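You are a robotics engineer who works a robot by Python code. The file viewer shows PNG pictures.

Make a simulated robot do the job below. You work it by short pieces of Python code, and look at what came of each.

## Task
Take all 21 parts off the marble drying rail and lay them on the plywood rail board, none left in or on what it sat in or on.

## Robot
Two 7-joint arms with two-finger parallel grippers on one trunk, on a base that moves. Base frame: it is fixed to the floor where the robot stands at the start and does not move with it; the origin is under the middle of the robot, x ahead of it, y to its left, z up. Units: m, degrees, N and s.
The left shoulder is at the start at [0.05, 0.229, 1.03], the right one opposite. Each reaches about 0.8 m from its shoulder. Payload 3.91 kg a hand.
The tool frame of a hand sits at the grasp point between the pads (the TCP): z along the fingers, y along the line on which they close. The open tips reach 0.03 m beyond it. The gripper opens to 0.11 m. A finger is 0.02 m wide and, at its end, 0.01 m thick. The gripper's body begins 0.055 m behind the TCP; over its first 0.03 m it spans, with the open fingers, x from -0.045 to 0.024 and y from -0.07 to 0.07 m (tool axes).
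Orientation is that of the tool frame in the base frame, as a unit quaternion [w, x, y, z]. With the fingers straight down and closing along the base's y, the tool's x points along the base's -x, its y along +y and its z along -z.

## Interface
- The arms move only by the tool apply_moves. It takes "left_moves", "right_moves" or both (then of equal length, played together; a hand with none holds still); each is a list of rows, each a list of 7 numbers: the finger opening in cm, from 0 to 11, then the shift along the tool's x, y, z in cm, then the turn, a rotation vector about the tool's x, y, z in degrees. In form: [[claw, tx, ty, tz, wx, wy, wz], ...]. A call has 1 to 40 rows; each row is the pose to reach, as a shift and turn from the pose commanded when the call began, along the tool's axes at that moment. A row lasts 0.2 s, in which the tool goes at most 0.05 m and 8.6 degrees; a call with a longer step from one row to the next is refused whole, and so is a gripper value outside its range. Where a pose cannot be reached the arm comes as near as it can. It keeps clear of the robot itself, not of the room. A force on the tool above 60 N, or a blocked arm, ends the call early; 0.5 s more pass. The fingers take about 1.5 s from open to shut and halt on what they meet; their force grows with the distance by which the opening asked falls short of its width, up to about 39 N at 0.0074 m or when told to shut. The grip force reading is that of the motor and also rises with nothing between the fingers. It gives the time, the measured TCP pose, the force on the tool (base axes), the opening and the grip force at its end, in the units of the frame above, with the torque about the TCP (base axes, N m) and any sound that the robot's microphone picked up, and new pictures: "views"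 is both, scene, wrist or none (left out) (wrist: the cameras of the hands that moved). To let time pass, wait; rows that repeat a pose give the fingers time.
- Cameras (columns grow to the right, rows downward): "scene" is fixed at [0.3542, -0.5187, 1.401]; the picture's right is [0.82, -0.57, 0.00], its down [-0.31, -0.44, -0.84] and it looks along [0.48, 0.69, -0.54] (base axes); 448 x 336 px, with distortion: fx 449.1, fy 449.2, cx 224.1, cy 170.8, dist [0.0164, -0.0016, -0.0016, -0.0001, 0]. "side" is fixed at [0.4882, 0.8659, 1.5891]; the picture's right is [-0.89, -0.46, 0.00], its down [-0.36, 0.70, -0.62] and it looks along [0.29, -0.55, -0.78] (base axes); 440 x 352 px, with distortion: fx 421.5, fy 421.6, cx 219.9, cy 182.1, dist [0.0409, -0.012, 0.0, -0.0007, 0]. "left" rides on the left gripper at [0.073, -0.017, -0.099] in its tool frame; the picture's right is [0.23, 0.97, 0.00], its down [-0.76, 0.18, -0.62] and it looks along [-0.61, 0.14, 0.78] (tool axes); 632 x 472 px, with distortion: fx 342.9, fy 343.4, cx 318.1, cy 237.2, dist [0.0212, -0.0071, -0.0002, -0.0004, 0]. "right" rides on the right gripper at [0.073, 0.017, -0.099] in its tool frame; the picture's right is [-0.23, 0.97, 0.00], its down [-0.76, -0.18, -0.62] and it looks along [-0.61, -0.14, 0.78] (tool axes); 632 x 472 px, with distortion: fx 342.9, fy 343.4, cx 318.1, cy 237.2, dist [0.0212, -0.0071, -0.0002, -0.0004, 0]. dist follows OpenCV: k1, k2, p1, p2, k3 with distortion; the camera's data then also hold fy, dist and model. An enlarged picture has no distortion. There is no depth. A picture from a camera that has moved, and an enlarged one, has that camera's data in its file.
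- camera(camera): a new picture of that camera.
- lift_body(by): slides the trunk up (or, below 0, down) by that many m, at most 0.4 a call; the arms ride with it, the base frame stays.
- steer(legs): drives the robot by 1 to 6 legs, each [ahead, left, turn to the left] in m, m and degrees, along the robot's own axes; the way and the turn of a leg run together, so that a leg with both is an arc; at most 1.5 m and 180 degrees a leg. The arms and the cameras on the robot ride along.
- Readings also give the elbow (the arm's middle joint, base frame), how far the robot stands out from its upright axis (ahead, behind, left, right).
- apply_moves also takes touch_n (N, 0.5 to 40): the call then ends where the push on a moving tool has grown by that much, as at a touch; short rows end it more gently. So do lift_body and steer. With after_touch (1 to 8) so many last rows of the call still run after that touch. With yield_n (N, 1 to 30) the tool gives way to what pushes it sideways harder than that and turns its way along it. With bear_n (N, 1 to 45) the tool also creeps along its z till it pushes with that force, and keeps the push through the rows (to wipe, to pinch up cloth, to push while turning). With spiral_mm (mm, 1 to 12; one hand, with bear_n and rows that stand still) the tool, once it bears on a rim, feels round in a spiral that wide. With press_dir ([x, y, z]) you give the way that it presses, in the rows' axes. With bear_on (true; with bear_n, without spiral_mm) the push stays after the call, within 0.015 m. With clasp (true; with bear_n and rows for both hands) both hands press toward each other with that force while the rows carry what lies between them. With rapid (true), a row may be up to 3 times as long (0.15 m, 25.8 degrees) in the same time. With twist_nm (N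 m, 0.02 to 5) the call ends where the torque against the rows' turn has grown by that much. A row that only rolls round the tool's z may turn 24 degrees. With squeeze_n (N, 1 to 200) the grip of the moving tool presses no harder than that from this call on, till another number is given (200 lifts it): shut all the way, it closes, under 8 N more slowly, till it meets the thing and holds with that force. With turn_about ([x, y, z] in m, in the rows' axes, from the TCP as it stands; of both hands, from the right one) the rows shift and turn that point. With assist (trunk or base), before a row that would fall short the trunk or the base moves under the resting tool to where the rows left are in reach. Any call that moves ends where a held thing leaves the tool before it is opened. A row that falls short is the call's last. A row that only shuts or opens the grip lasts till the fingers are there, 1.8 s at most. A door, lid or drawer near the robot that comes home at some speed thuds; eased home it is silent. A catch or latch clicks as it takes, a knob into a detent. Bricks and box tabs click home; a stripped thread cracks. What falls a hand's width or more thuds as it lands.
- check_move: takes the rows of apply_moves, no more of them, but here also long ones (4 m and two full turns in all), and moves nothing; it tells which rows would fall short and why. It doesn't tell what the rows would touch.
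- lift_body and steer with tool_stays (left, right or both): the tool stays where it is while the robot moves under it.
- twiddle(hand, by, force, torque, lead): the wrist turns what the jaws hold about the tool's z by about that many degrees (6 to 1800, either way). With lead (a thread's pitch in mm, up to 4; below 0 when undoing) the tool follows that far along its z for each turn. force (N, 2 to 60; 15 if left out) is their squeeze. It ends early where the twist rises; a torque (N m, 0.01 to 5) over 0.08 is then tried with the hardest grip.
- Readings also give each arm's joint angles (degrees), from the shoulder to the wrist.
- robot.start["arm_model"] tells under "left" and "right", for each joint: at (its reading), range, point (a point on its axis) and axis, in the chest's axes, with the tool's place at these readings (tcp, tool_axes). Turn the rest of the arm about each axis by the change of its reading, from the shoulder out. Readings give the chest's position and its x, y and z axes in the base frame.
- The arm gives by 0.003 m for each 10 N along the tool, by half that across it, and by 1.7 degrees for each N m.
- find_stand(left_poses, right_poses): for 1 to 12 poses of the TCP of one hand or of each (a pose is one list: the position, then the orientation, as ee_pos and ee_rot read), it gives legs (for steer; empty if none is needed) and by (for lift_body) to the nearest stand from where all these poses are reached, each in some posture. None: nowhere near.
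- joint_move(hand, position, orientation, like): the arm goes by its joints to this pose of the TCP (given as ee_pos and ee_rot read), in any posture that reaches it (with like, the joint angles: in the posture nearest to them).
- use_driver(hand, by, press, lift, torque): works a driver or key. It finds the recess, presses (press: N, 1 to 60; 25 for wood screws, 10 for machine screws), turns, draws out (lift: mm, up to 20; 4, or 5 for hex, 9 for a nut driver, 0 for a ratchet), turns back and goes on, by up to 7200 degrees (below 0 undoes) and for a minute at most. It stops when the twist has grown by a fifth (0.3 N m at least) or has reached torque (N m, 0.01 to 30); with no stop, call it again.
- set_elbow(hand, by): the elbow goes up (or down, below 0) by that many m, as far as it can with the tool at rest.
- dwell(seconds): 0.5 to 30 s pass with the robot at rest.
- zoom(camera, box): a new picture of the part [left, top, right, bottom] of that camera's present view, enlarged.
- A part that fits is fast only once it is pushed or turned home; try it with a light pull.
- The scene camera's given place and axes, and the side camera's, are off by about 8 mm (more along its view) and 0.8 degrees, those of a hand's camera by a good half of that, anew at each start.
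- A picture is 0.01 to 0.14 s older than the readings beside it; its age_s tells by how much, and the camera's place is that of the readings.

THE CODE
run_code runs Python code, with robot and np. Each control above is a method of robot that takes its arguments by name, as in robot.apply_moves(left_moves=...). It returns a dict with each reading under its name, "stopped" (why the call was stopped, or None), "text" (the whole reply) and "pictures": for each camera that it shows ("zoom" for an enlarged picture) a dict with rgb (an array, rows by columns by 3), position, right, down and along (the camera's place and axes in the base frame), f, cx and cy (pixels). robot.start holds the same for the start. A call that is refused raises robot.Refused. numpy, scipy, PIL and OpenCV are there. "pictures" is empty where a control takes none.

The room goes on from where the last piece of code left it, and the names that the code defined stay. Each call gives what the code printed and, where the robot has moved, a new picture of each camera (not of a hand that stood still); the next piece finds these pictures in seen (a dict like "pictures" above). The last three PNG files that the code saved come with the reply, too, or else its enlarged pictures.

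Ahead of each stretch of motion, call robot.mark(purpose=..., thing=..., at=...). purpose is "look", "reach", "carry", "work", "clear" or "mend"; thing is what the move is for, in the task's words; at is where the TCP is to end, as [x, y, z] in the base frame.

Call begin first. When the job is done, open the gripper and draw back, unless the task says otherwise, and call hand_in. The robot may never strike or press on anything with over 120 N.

Request:
begin()

```text
The code runs in /workdir/runs/start0.
t: 0.0
left_ee_pos: [0.4204, 0.3407, 1.0766]
left_ee_rot: [0.0, -0.001, 1.0, 0.0]
left_contact_force: [-0.5, 0.2, 0.3]
left_moment: [0.01, -0.03, -0.02]
left_gripper_width: 0.1103
left_grip_force: 0.0
left_joint angles: [-20.5, 132.5, 34.8, 92.3, 129.7, -94.7, 24.6]
left_elbow: [0.143, 0.4477, 1.2274]
right_ee_pos: [0.4125, -0.0555, 1.0033]
right_ee_rot: [0.0, 0.0, 1.0, 0.001]
right_contact_force: [0.4, -0.6, -0.6]
right_moment: [-0.04, -0.02, 0.0]
right_gripper_width: 0.1101
right_grip_force: 0.1
right_joint angles: [106.7, 23.2, -80.4, 96.9, -72.4, 103.7, -102.8]
right_elbow: [0.328, -0.3328, 1.1172]
trunk travel left (down, up): [-0.25, 0.253]
robot x, y, heading: [-0.0029, -0.005, 0.1]
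stands out: [0.464, 0.295, 0.523, 0.394]
chest position: [-0.0007, -0.0005, 1.0294]
chest axes: [[1.0, 0.0, 0.0], [0.0, 1.0, 0.0], [0.0, 0.0, 1.0]]
at 0 s; pictures: scene, right, left, side
```

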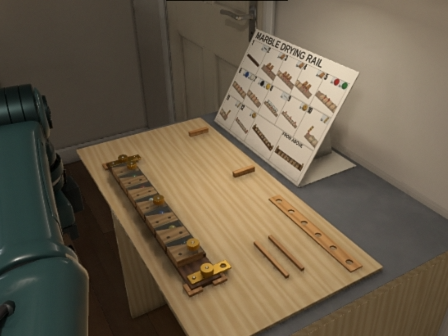

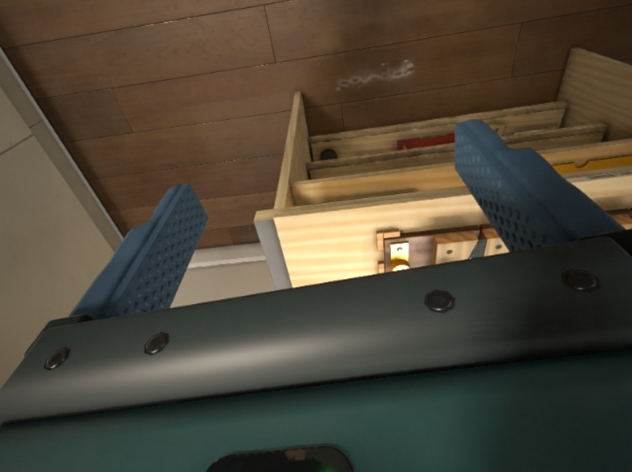

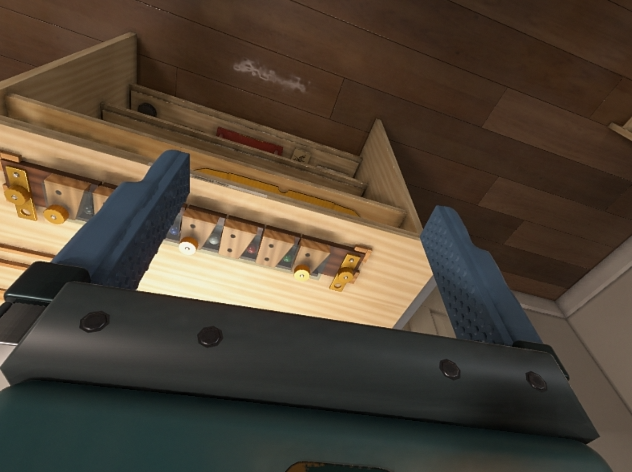

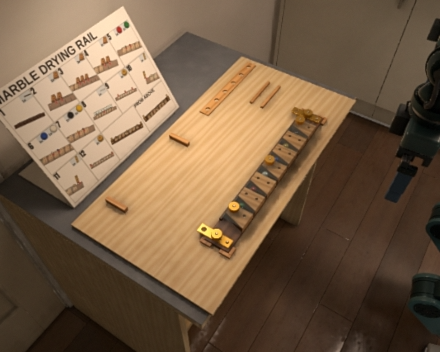

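```python
from PIL import Image
def sv(p,name):
    Image.fromarray(p['rgb']).save(name)
r=robot.zoom(camera='scene',box=[210,20,370,190]); sv(r['pictures']['zoom'],'a.png'); print(r['pictures']['zoom']['rgb'].shape, r['text'])
r=robot.zoom(camera='side',box=[0,0,190,210]); sv(r['pictures']['zoom'],'b.png')
r=robot.zoom(camera='side',box=[180,90,350,270]); sv(r['pictures']['zoom'],'c.png')
print(robot.start.keys())
print(robot.start['arm_model'])
```

```text
(333, 448, 3) 1.96 times; it has an f, cx and cy of its own
dict_keys(['stopped', 'text', 't', 'left_ee_pos', 'left_ee_rot', 'left_contact_force', 'left_moment', 'left_gripper_width', 'left_grip_force', 'left_joint angles', 'left_elbow', 'right_ee_pos', 'right_ee_rot', 'right_contact_force', 'right_moment', 'right_gripper_width', 'right_grip_force', 'right_joint angles', 'right_elbow', 'trunk travel left (down, up)', 'robot x, y, heading', 'stands out', 'chest position', 'chest axes', 'pictures', 'arm_model'])
{'left': {'at': [-20.51, 132.51, 34.84, 92.26, 129.69, -94.67, 24.64], 'range': [[-66.0, 170.0], [-23.0, 147.0], [-147.0, 147.0], [2.0, 144.0], [-164.0, 164.0], [-115.0, 115.0], [-172.0, 172.0]], 'point': [[0.05, 0.1646, 0.0], [0.05, 0.229, 0.0], [0.072, 0.2976, 0.0589], [0.1417, 0.4498, 0.1983], [0.2342, 0.4244, 0.2189], [0.419, 0.3398, 0.2356], [0.4191, 0.3398, 0.1806]], 'axis': [[0.0, -1.0, 0.0], [0.9366, 0.0, -0.3504], [-0.2368, -0.7372, -0.6328], [0.3231, 0.5545, -0.7669], [-0.9062, 0.4148, -0.0819], [-0.4162, -0.9093, -0.0002], [-0.0004, 0.0, 1.0]], 'slides': [False, False, False, False, False, False, False], 'tcp': [0.4191, 0.3398, 0.0456], 'tool_axes': [[-1.0, -0.0008, -0.0004], [-0.0008, 1.0, 0.0], [0.0004, 0.0, -1.0]]}, 'right': {'at': [106.65, 23.22, -80.43, 96.88, -72.41, 103.66, -102.84], 'range':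 [[-66.0, 170.0], [-23.0, 147.0], [-147.0, 147.0], [2.0, 144.0], [-164.0, 164.0], [-115.0, 115.0], [-172.0, 172.0]], 'point': [[0.05, -0.1646, 0.0], [0.05, -0.229, 0.0], [0.1319, -0.2657, 0.0245], [0.3294, -0.3331, 0.0871], [0.3685, -0.2479, 0.1157], [0.4128, -0.0547, 0.1641], [0.4128, -0.0546, 0.1091]], 'axis': [[0.0, -1.0, 0.0], [0.2866, 0.0, -0.9581], [0.8804, -0.3943, 0.2634], [-0.3454, -0.1528, 0.9259], [0.217, 0.9469, 0.2372], [-0.9747, 0.2235, -0.0004], [0.0006, 0.001, -1.0]], 'slides': [False, False, False, False, False, False, False], 'tcp': [0.4129, -0.0545, -0.0259], 'tool_axes': [[-1.0, 0.0013, -0.0006], [0.0013, 1.0, 0.001], [0.0006, 0.001, -1.0]]}}
at 0 s; pictures: a.png, b.png, c.png
```

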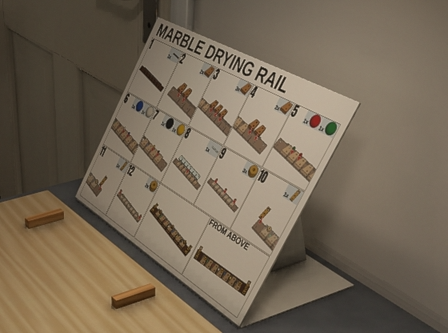

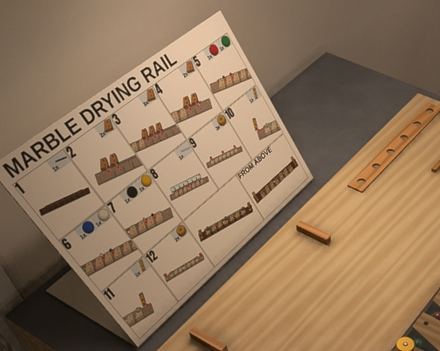

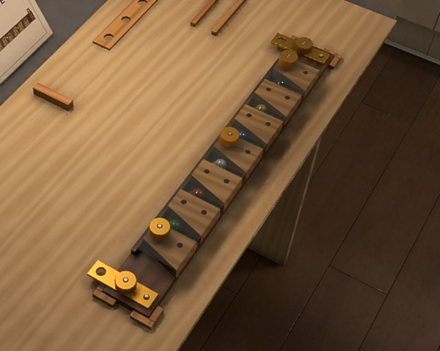

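```python
def zm(cam,box,scale=2):
    r=robot.zoom(camera=cam,box=box); p=r['pictures']['zoom']
    return p
def up(p,s=2):
    im=Image.fromarray(p['rgb']); return im.resize((im.width*s,im.height*s),Image.LANCZOS)
def mont(ps,name,cols=2,s=1.5):
    ims=[Image.fromarray(p['rgb']) for p in ps]
    ims=[i.resize((int(i.width*s),int(i.height*s)),Image.LANCZOS) for i in ims]
    w=max(i.width for i in ims);h=max(i.height for i in ims)
    rows=(len(ims)+cols-1)//cols
    M=Image.new('RGB',(w*cols,h*rows))
    for k,i in enumerate(ims): M.paste(i,((k%cols)*w,(k//cols)*h))
    M.save(name)
mont([zm('scene',b) for b in ([235,35,310,91],[285,55,360,111],[215,70,290,126],[265,85,340,141])],'a.png')
mont([zm('scene',b) for b in ([210,95,285,151],[255,120,330,176])]+[zm('side',b) for b in ([0,80,80,144],[60,30,140,94])],'b.png')
mont([zm('side',b) for b in ([20,115,95,175],[80,70,155,130],[45,145,120,205],[100,95,175,155])],'c.png')
```

```text
at 0 s; pictures: a.png, b.png, c.png
```

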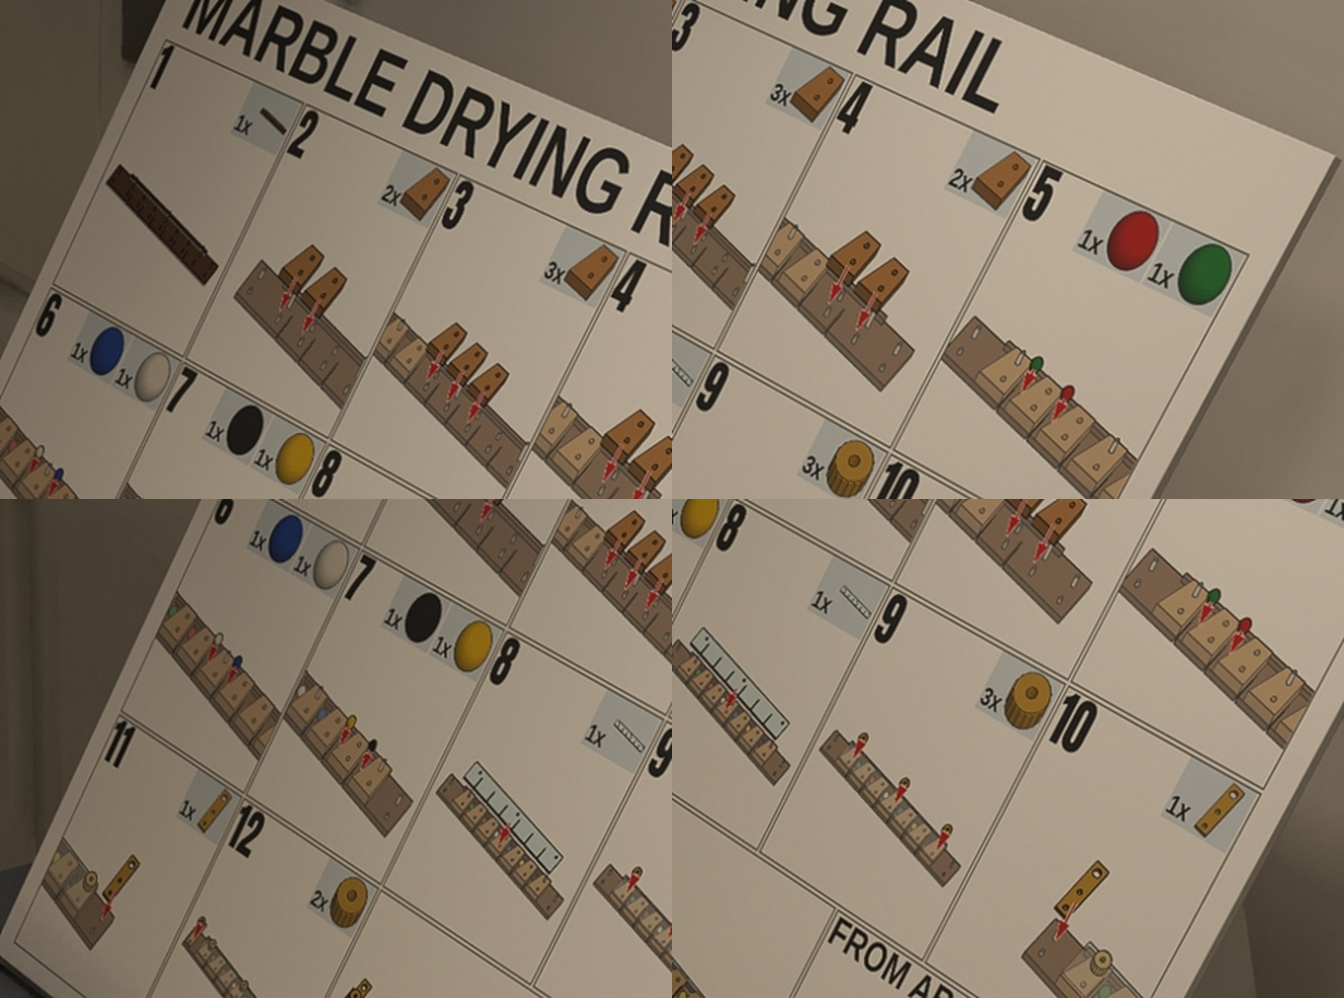

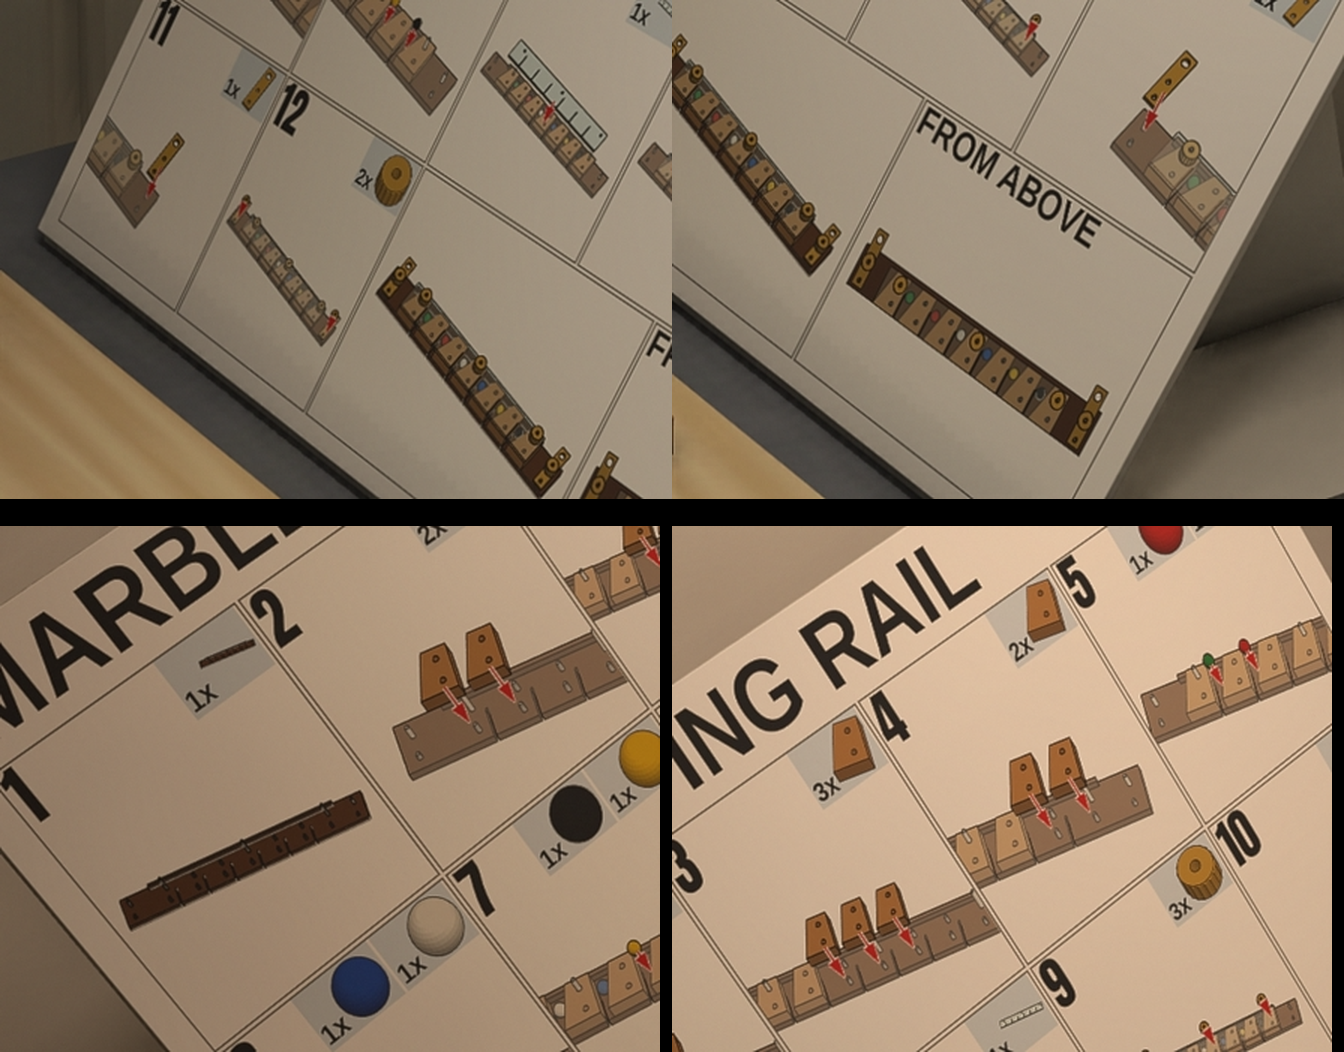

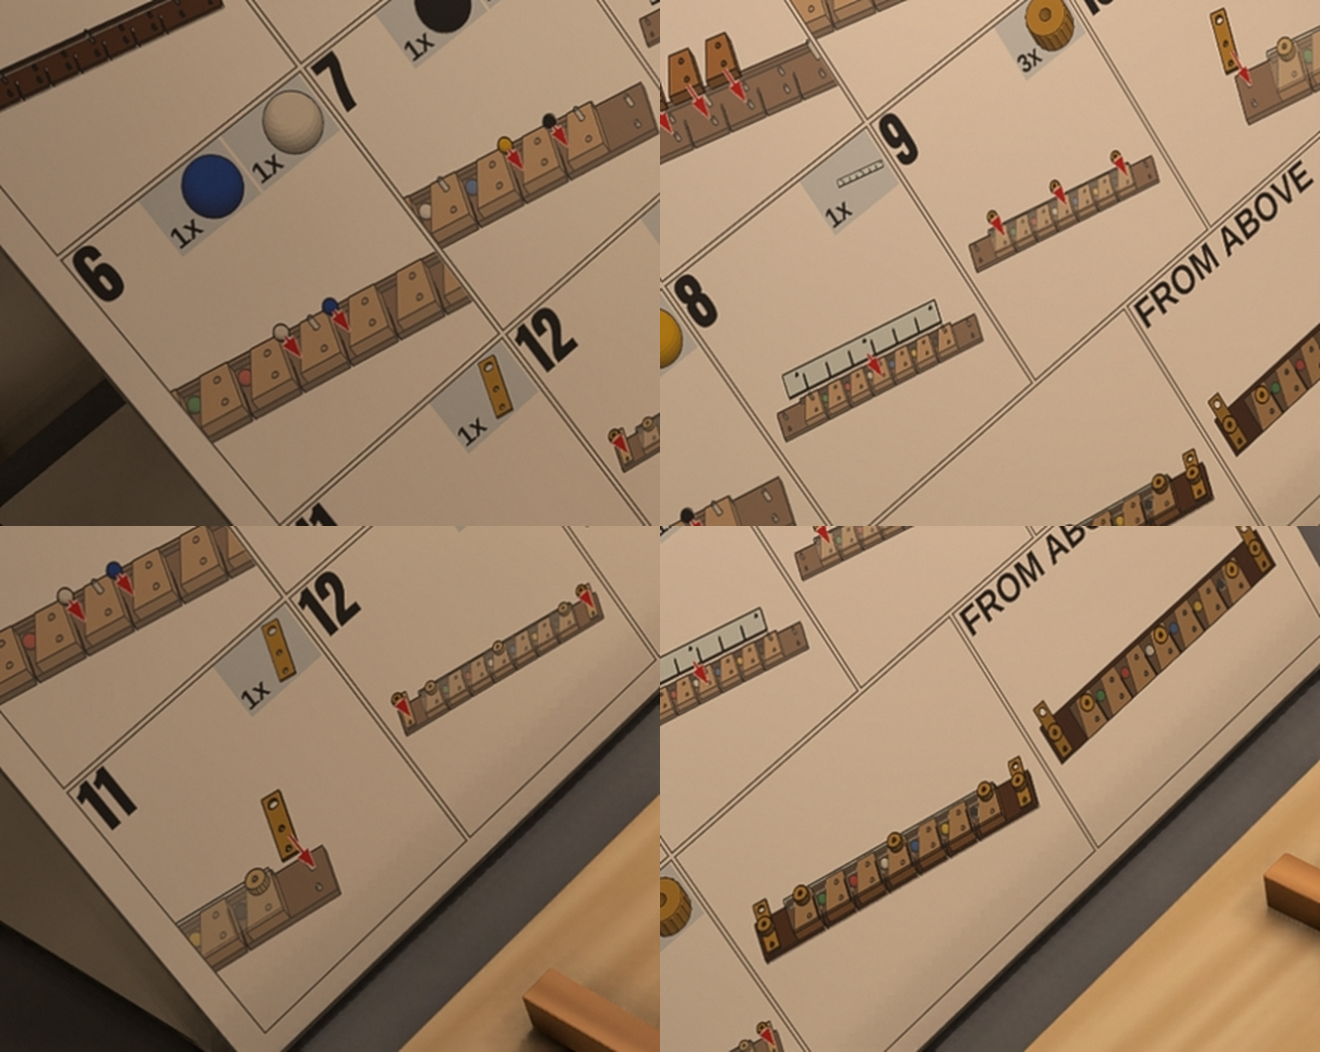

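```python
mont([zm('scene',b) for b in ([90,140,165,196],[115,175,190,231],[150,215,225,271],[165,248,240,304])],'a.png')
mont([zm('side',b) for b in ([185,205,258,264],[210,165,283,224],[240,125,313,184],[265,95,338,154])],'b.png')
mont([zm('left',b) for b in ([0,140,120,230],[150,190,270,280],[260,215,380,305])]+[zm('right',[360,200,520,300])],'c.png',s=1.1)
```

```text
at 0 s; pictures: a.png, b.png, c.png
```

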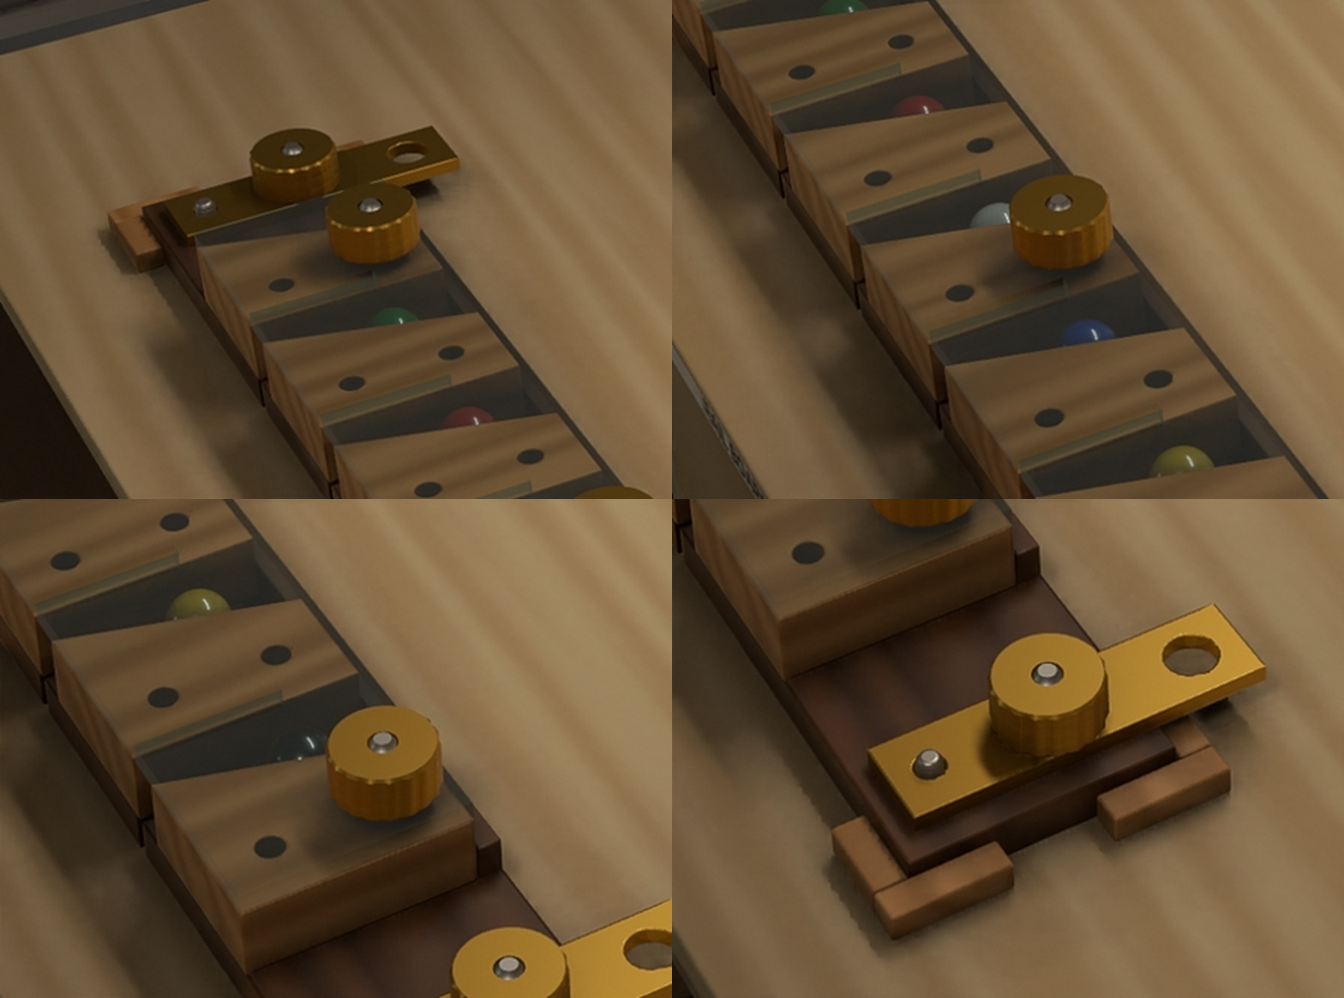

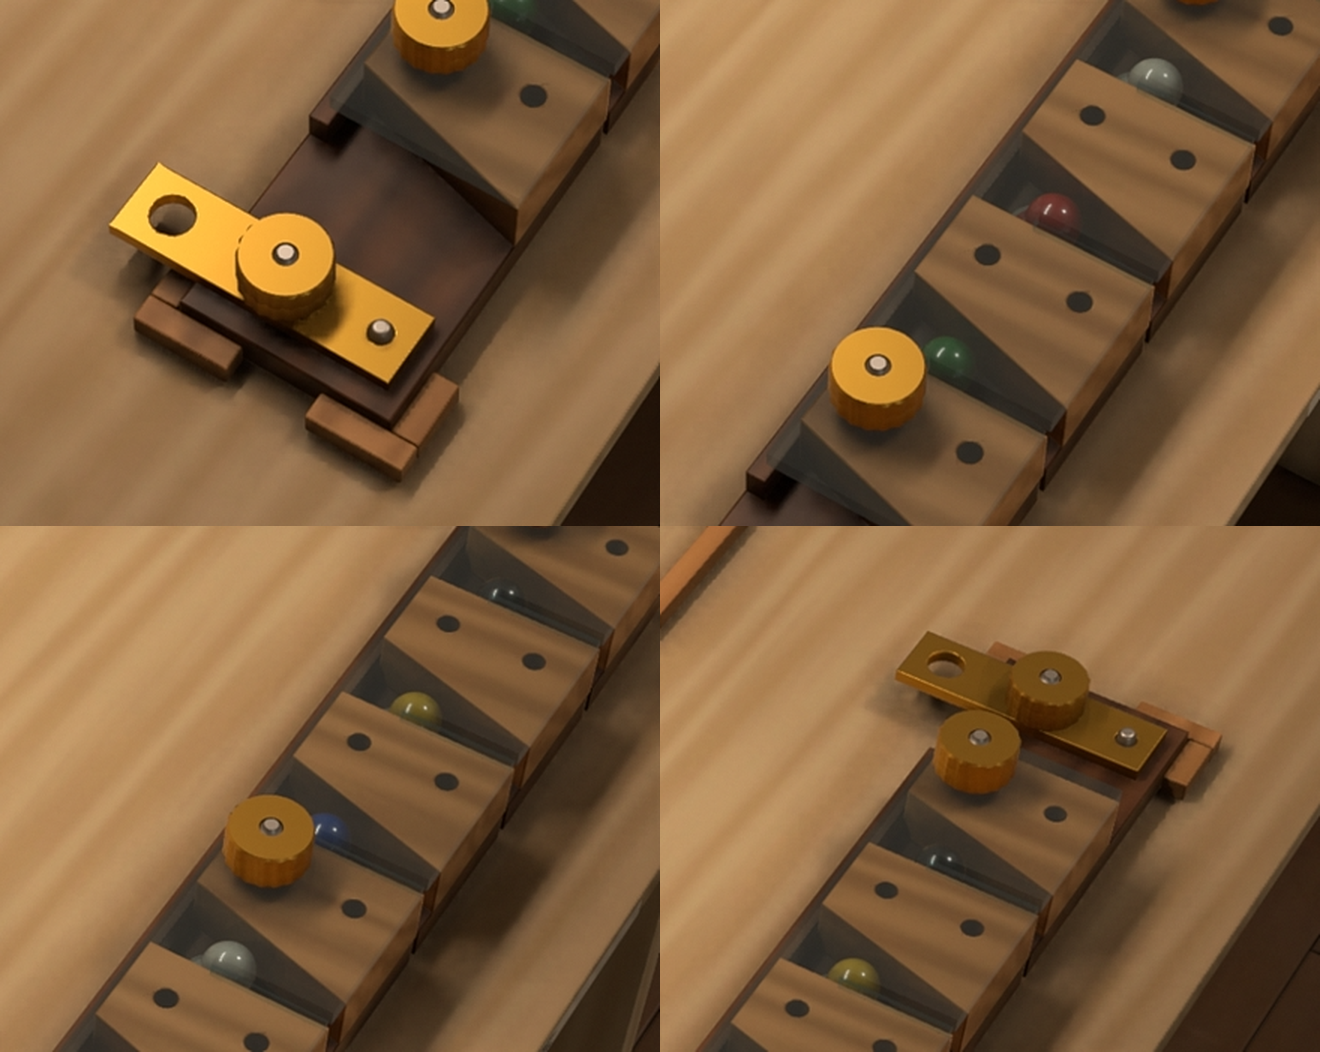

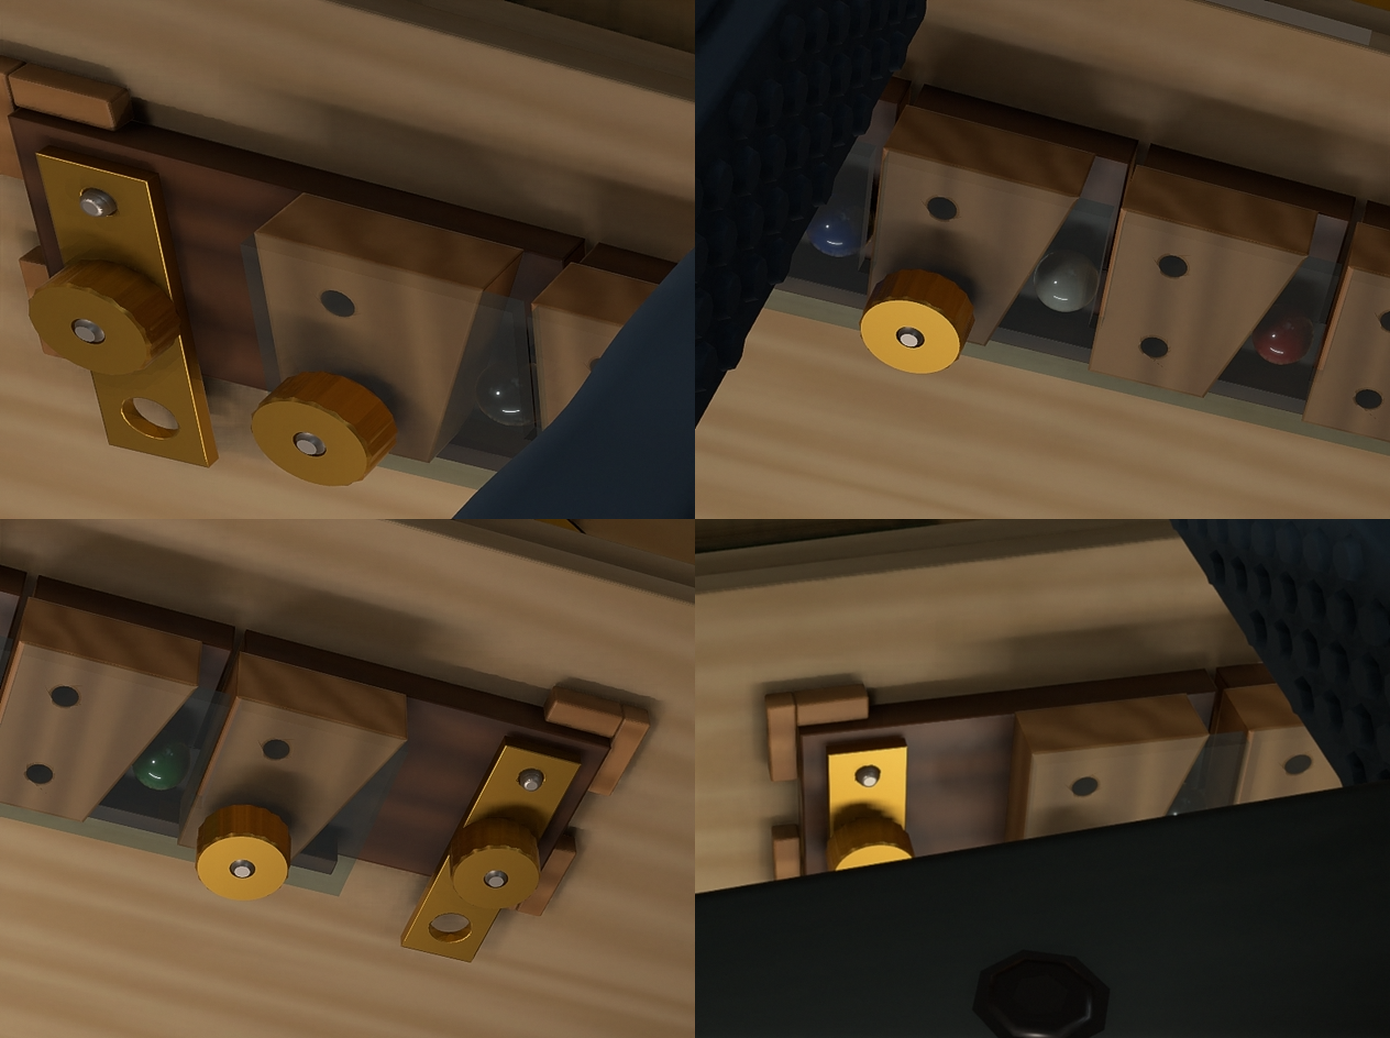

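```python
mont([zm('scene',b) for b in ([255,185,330,241],[300,222,375,278],[240,225,315,281],[180,115,270,182])],'a.png')
mont([zm('side',b) for b in ([190,55,270,119],[235,65,308,124],[95,175,168,234],[145,110,218,169])],'b.png')
mont([zm('scene',[70,100,390,336]),zm('side',[60,40,370,320])],'c.png',s=1.6)
for k,v in robot.start['pictures'].items():
    print(k,{a:b for a,b in v.items() if a!='rgb'})
p=zm('left',[0,140,120,230]); print({a:b for a,b in p.items() if a!='rgb'},p['rgb'].shape)
```

```text
scene {'position': array([ 0.3542, -0.5187,  1.401 ]), 'right': array([ 0.8217, -0.5699,  0.    ]), 'down': array([-0.3079, -0.4439, -0.8415]), 'along': array([ 0.4796,  0.6915, -0.5402]), 'f': 449.1, 'cx': 224.1, 'cy': 170.8, 'fy': 449.2, 'dist': array([ 0.0164, -0.0016, -0.0016, -0.0001,  0.    ]), 'model': 'radial', 'age_s': 0.042}
right {'position': array([ 0.3393, -0.0368,  1.1019]), 'right': array([0.2293, 0.9734, 0.0018]), 'down': array([ 0.7605, -0.1803,  0.6238]), 'along': array([ 0.6075, -0.1416, -0.7815]), 'f': 342.9, 'cx': 318.1, 'cy': 237.2, 'fy': 343.4, 'dist': array([ 0.0212, -0.0071, -0.0002, -0.0004,  0.    ]), 'model': 'radial', 'age_s': 0.038}
left {'position': array([0.346 , 0.321 , 1.1748]), 'right': array([-0.2257,  0.9742,  0.0017]), 'down': array([0.7617, 0.1753, 0.6238]), 'along': array([ 0.6074,  0.1421, -0.7816]), 'f': 342.9, 'cx': 318.1, 'cy': 237.2, 'fy': 343.4, 'dist': array([ 0.0212, -0.0071, -0.0002, -0.0004,  0.    ]), 'model': 'radial', 'age_s': 0.048}
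side {'position': array([0.4882, 0.8659, 1.5891]), 'right': array([-0.8883, -0.4593,  0.    ]), 'down': array([-0.3597,  0.6958, -0.6216]), 'along': array([ 0.2855, -0.5522, -0.7833]), 'f': 421.5, 'cx': 219.9, 'cy': 182.1, 'fy': 421.6, 'dist': array([ 0.0409, -0.012 ,  0.    , -0.0007,  0.    ]), 'model': 'radial', 'age_s': 0.042}
{'position': array([0.346 , 0.321 , 1.1748]), 'right': array([-0.2257,  0.9742,  0.0017]), 'down': array([0.7617, 0.1753, 0.6238]), 'along': array([ 0.6074,  0.1421, -0.7816]), 'f': 1815.9, 'cx': 1666.9, 'cy': 509.6, 'age_s': 0.048} (472, 632, 3)
at 0 s; pictures: a.png, b.png, c.png
```

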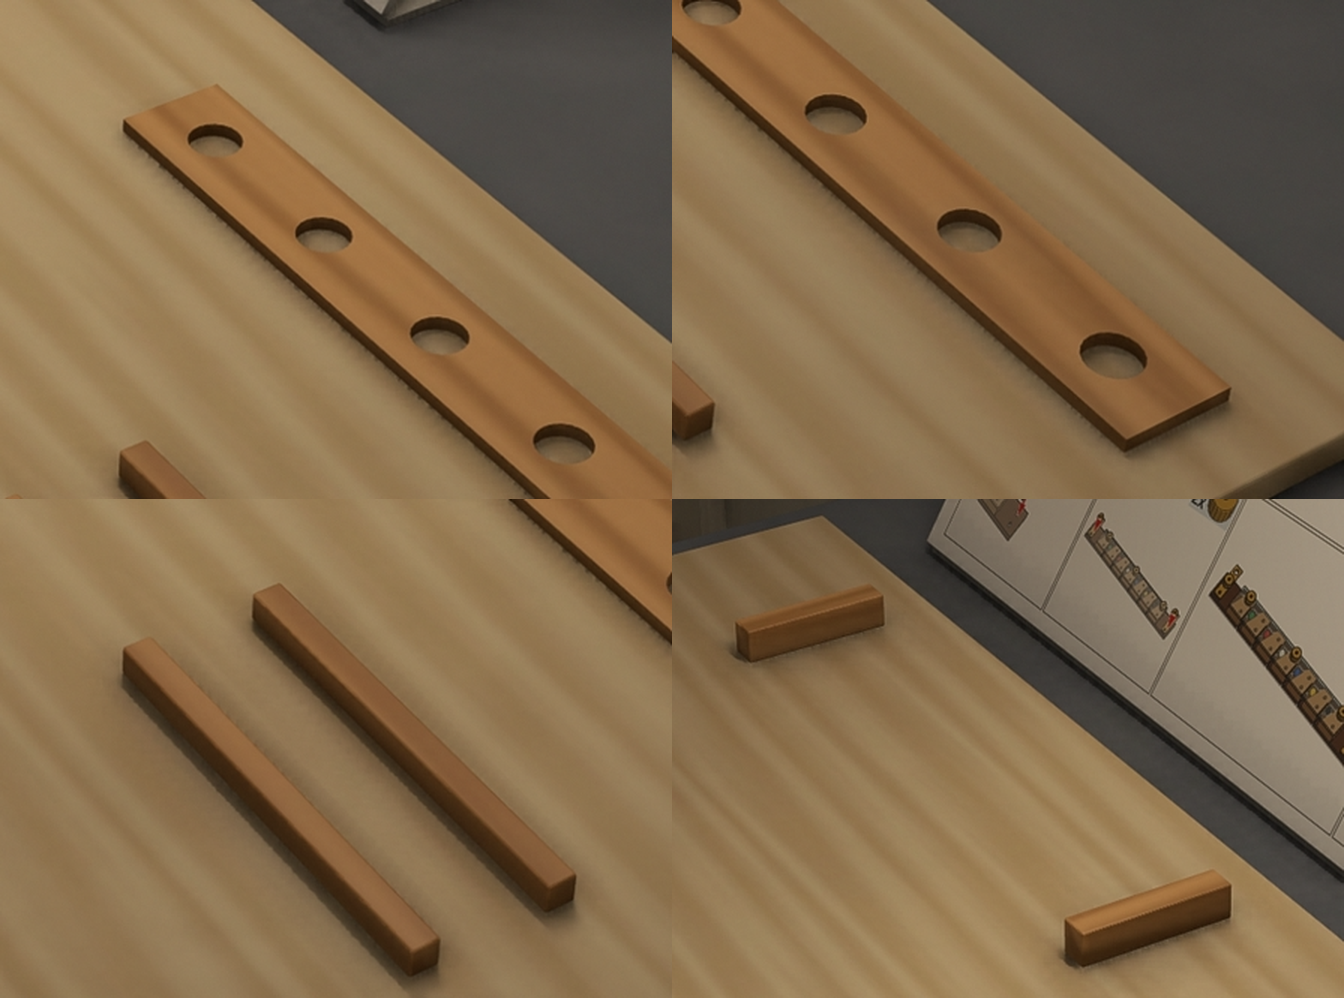

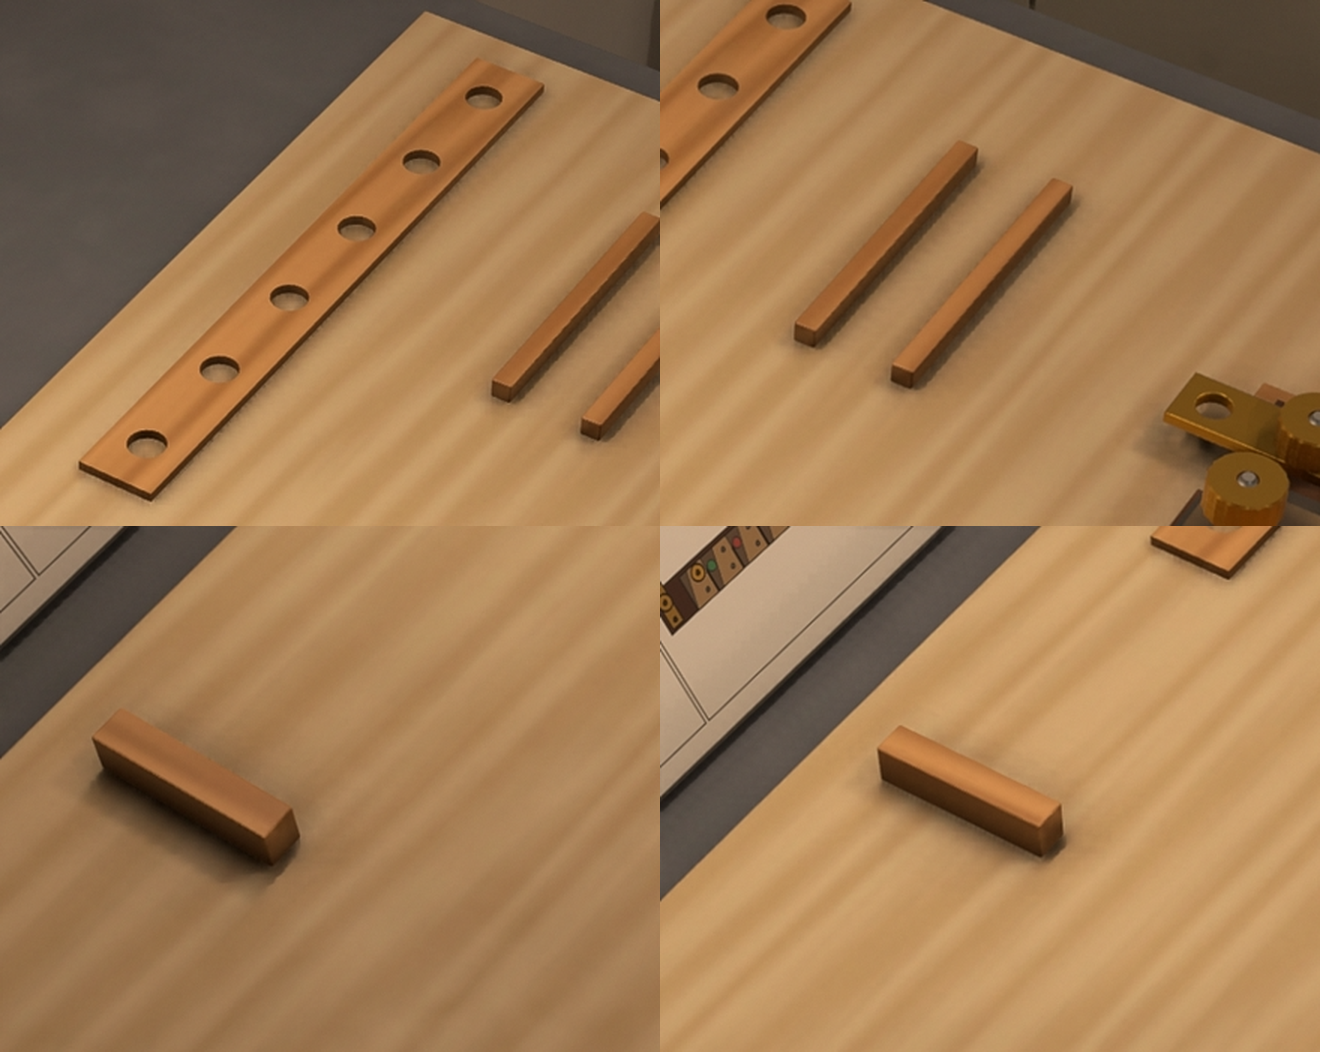

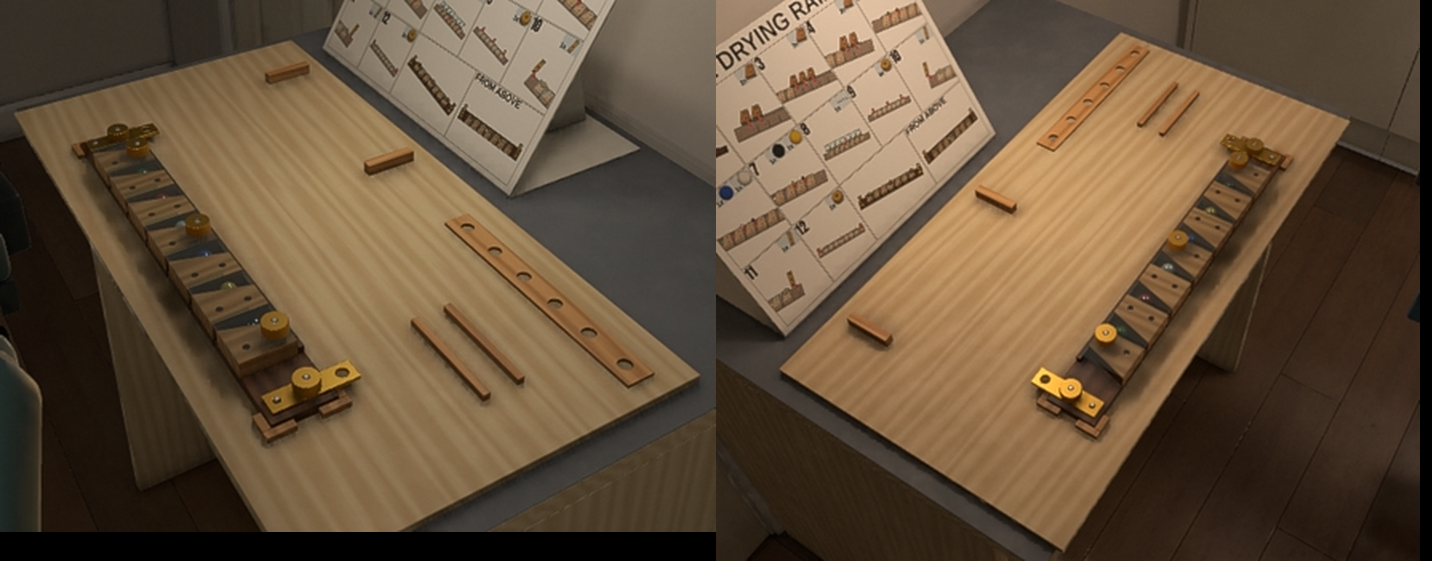

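```python
from scipy.spatial.transform import Rotation as Rot
from scipy.optimize import least_squares
import cv2, pickle
def meta(p): return {a:b for a,b in p.items() if a!='rgb'}
def camR(p):
    R=np.array([p['right'],p['down'],p['along']]).T
    u,s,vt=np.linalg.svd(R); return u@vt
OBS=[]  # (camname, meta, name, u, v)
def addm(cam,boxes,s,cell,pts):
    ms=[meta(zm(c if False else cam,b)) for b in boxes]
    for name,(X,Y) in pts:
        k=int(X//cell[0])+2*int(Y//cell[1])
        u=(X%cell[0]+.5)/s-.5; v=(Y%cell[1]+.5)/s-.5
        OBS.append((cam,ms[k],name,u,v))
addm('scene',([90,140,165,196],[115,175,190,231],[150,215,225,271],[165,248,240,304]),1.5,(672,499),
 [('N1',(292,149)),('N2',(371,205)),('N3',(1058,202)),('N4',(382,741)),('N5',(1047,671)),('P1',(205,204)),('P5',(929,758)),
  ('H1',(407,152)),('H5',(1191,654)),('w1a',(281,285)),('w2a',(351,383)),('w2b',(451,352)),('w3a',(877,178)),('w3b',(980,145)),('w4a',(959,293)),('w5a',(1049,418)),('w5b',(1158,379)),('w6a',(163,697)),('w6b',(275,655)),('w7a',(269,847)),
  ('s5a',(867,750+0)) ] [:-1]+[('s5a',(868,750)),('s5b',(916,810)),('s5c',(1266,668)),('s5d',(1214,604))])
addm('side',([185,205,258,264],[210,165,283,224],[240,125,313,184],[265,95,338,154]),1.5,(660,526),
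 [('N1',(285,252)),('N2',(878,363)),('N3',(271,826)),('N4',(980,737)),('N5',(1050,676)),('P1',(380,328)),('P5',(1127,734)),
  ('H1',(172,215)),('H5',(945,664)),('w1a',(969,452)),('w2a',(1079,301)),('w2b',(987,254)),('w3a',(1182,159)),('w3b',(1092,115)),('w4a',(353,908)),('w5a',(446,781)),('w5b',(358,741)),('w6a',(971,927)),('w6b',(885,890)),('w7a',(1055,814)),
  ('s1a',(434,317)),('s1b',(389,380)),('s1c',(109,224)),('s1d',(159,163)),('s5a',(1138,768)),('s5b',(1168,726)),('s5c',(929,632)),('s5d',(896,669))])
addm('left',([0,140,120,230],[150,190,270,280],[260,215,380,305]),1.1,(695,519),
 [('N1',(495,879)),('N2',(241,870)),('N3',(909,339)),('N4',(308,446)),('N5',(86,333)),('P1',(532,781)),('P5',(94,206)),
  ('H1',(450,926)),('H5',(150,417)),('w1a',(275,748)),('w2a',(64,696)),('w2b',(38,773)),('w3a',(1172,266)),('w3b',(1153,347)),('w4a',(942,208)),('w7a',(337,303)),
  ('s1a',(507,745)),('s1b',(581,762)),('s1c',(471,962)),('s1d',(402,945)),('s5a',(147,181)),('s5b',(37,153)),('s5c',(109,444)),('s5d',(209,466))])
m=meta(zm('right',[360,200,520,300]))
for name,(X,Y) in [('P5',(869,776)),('w7a',(1084,786)),('w6a',(1297,764)),('s5a',(906,747)),('s5b',(829,754))]:
    OBS.append(('right',m,name,(X-695+.5)/1.1-.5,(Y-519+.5)/1.1-.5))
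addm('scene',([255,185,330,241],[300,222,375,278],[240,225,315,281],[180,115,270,182]),1.5,(672,499),
 [('m1',(215,139)),('m2',(324,234)),('m3',(439,335)),('m4',(563,442)),('m5',(969,229)),('m6',(1113,354)),
  ('tA1',(123,648)),('tA2',(151,637)),('tA3',(440,940)),('tA4',(412,953)),('tB1',(252,594)),('tB2',(279,583)),('tB3',(576,876)),('tB4',(550,888)),
  ('bA1',(736,623)),('bA2',(872,585)),('bA3',(884,595)),('bA4',(749,632)),('bB1',(1065,920)),('bB2',(1215,870)),('bB3',(1231,884)),('bB4',(1082,935))])
addm('side',([190,55,270,119],[235,65,308,124],[95,175,168,234],[145,110,218,169]),1.5,(660,526),
 [('m1',(146,443)),('m2',(219,369)),('m3',(289,297)),('m4',(356,228)),('m5',(421,161)),('m6',(484,97)),
  ('tA1',(912,374)),('tA2',(891,366)),('tA3',(1054,178)),('tA4',(1073,185)),('tB1',(814,332)),('tB2',(794,324)),('tB3',(960,140)),('tB4',(978,147)),
  ('bA1',(267,838)),('bA2',(93,737)),('bA3',(119,709)),('bA4',(292,809)),('bB1',(1041,826)),('bB2',(878,748)),('bB3',(900,725)),('bB4',(1061,804))])
def ray(m,u,v,dR=None,dp=None):
    R=camR(m)
    if dR is not None: R=R@Rot.from_rotvec(dR).as_matrix()
    o=np.array(m['position'],float)
    if dp is not None: o=o+camR(m)@dp
    d=R@np.array([(u-m['cx'])/m['f'],(v-m['cy'])/m['f'],1]); return o,d/np.linalg.norm(d)
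def tri(rays):
    A=np.zeros((3,3));b=np.zeros(3)
    for o,d in rays:
        P=np.eye(3)-np.outer(d,d);A+=P;b+=P@o
    return np.linalg.solve(A,b)
CAMS=['scene','side','left','right']
CAL={c:np.zeros(6) for c in CAMS}
def proj(cam,m,X,cal=None):
    c=CAL[cam] if cal is None else cal
    R0=camR(m);R=R0@Rot.from_rotvec(c[:3]).as_matrix();o=np.array(m['position'])+R0@c[3:]
    q=(np.asarray(X)-o)@R
    return np.stack([m['cx']+m['f']*q[...,0]/q[...,2],m['cy']+m['f']*q[...,1]/q[...,2]],-1)
def BA(extra=None,verbose=True):
    global PT
    names=sorted({o[2] for o in OBS}); names=[n for n in names if sum(o[2]==n for o in OBS)>=2]
    X0=np.array([tri([ray(o[1],o[3],o[4]) for o in OBS if o[2]==n]) for n in names])
    idx={n:i for i,n in enumerate(names)}
    ob=[o for o in OBS if o[2] in idx]
    R0s=np.array([camR(o[1]) for o in ob]);P0=np.array([o[1]['position'] for o in ob]);ci=np.array([CAMS.index(o[0]) for o in ob]);pi=np.array([idx[o[2]] for o in ob])
    F=np.array([o[1]['f'] for o in ob]);C=np.array([[o[1]['cx'],o[1]['cy']] for o in ob]);UV=np.array([o[3:5] for o in ob])
    def rep(x):
        cal=x[:24].reshape(4,6);X=x[24:].reshape(-1,3)
        dR=Rot.from_rotvec(cal[:,:3]).as_matrix()
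        q=np.einsum('nji,nj->ni',R0s,X[pi]-P0)-cal[ci,3:]
        q=np.einsum('nji,nj->ni',dR[ci],q)
        return C+F[:,None]*q[:,:2]/q[:,2:]-UV
    def f(x):
        cal=x[:24].reshape(4,6);X=x[24:].reshape(-1,3)
        r=[(rep(x)/np.maximum(1.0,F[:,None]*0.0006)).ravel()]
        for i,c in enumerate(CAMS):
            k=1 if i<2 else .55
            r.append(cal[i,:3]/np.radians(.5*k)); r.append(cal[i,3:]/(.005*k))
        if extra: r.append(np.array(extra({n:X[idx[n]] for n in names})))
        return np.concatenate(r)
    s=least_squares(f,np.r_[np.zeros(24),X0.ravel()],loss='soft_l1',f_scale=2,x_scale='jac')
    for i,c in enumerate(CAMS): CAL[c]=s.x[6*i:6*i+6]
    PT={n:s.x[24:].reshape(-1,3)[idx[n]] for n in names}
    e=np.linalg.norm(rep(s.x),axis=1)
    if verbose:
        print('rms',np.sqrt((e**2).mean()),[(o[0],o[2],round(x,1)) for o,x in zip(ob,e) if x>3])
        for c in CAMS: print(c,np.degrees(CAL[c][:3]).round(2),(CAL[c][3:]*1000).round(1))
def ex(P):
    r=[]
    for g in (['w1a','w2a','w2b','w3a','w3b','w4a','w5a','w5b','w6a','w6b','w7a'],['m1','m2','m3','m4','m5','m6'],['N1','N5'],['N2','N3','N4'],['bA1','bA2','bA3','bA4','bB1','bB2','bB3','bB4'],['s1a','s1b','s1c','s1d','s5a','s5b','s5c','s5d']):
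        z=np.array([P[n][2] for n in g]); r+=list((z-z.mean())/.0004)
    return r
BA(ex)
np.set_printoptions(precision=4,suppress=True,linewidth=160)
for n,x in PT.items(): print(n,x)
```

```text
rms 0.6605664981979883 [('scene', 's5b', np.float64(3.4))]
scene [-0.4   0.23  1.21] [-2.5  4.9  4.8]
side [-0.54 -0.06 -0.06] [ 3.1  3.5 -3.4]
left [-0.08 -0.28 -0.12] [ 1.  -1.1 -2.8]
right [-0.36 -0.19  0.05] [-0.9  5.7  3. ]
H1 [0.7433 0.4455 0.7824]
H5 [ 0.6995 -0.012   0.7824]
N1 [0.7097 0.4486 0.795 ]
N2 [0.703  0.3778 0.814 ]
N3 [0.6871 0.2126 0.814 ]
N4 [0.6712 0.0468 0.8139]
N5 [ 0.666  -0.0086  0.7951]
P1 [0.6821 0.4516 0.7845]
P5 [ 0.6382 -0.0057  0.7846]
bA1 [0.9306 0.4842 0.7817]
bA2 [0.9902 0.4788 0.7817]
bA3 [0.9894 0.4684 0.7818]
bA4 [0.9301 0.4739 0.7818]
bB1 [0.907  0.2375 0.7819]
bB2 [0.9663 0.232  0.7818]
bB3 [0.9651 0.2214 0.7819]
bB4 [0.9062 0.227  0.7819]
m1 [0.9277 0.0874 0.7727]
m2 [0.9233 0.0418 0.7726]
m3 [ 0.9189 -0.0036  0.7726]
m4 [ 0.9146 -0.0488  0.7727]
m5 [ 0.9103 -0.0944  0.7727]
m6 [ 0.9059 -0.1399  0.7727]
s1a [0.6724 0.442  0.7827]
s1b [0.674  0.4628 0.7827]
s1c [0.756  0.4552 0.7826]
s1d [0.7536 0.4339 0.7826]
s5a [0.6307 0.0055 0.7826]
s5b [ 0.6286 -0.0156  0.7828]
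s5c [ 0.7102 -0.0241  0.7824]
s5d [ 0.7122 -0.0024  0.7824]
tA1 [0.7918 0.0109 0.7757]
tA2 [0.7994 0.0102 0.7754]
tA3 [ 0.7886 -0.0984  0.7759]
tA4 [ 0.7814 -0.0978  0.776 ]
tB1 [0.8274 0.0075 0.7758]
tB2 [0.8349 0.0068 0.7757]
tB3 [ 0.8241 -0.102   0.776 ]
tB4 [ 0.8172 -0.1013  0.7761]
w1a [0.6752 0.3805 0.7968]
w2a [0.67   0.3255 0.7969]
w2b [0.6976 0.3226 0.7968]
w3a [0.6648 0.2703 0.7969]
w3b [0.6924 0.2675 0.7968]
w4a [0.6594 0.2154 0.7968]
w5a [0.6541 0.16   0.7968]
w5b [0.6819 0.1573 0.7968]
w6a [0.6489 0.1051 0.7968]
w6b [0.6765 0.1021 0.7968]
w7a [0.6435 0.0495 0.7968]
at 0 s; pictures: 057_zoom.png, 058_zoom.png, 059_zoom.png
```

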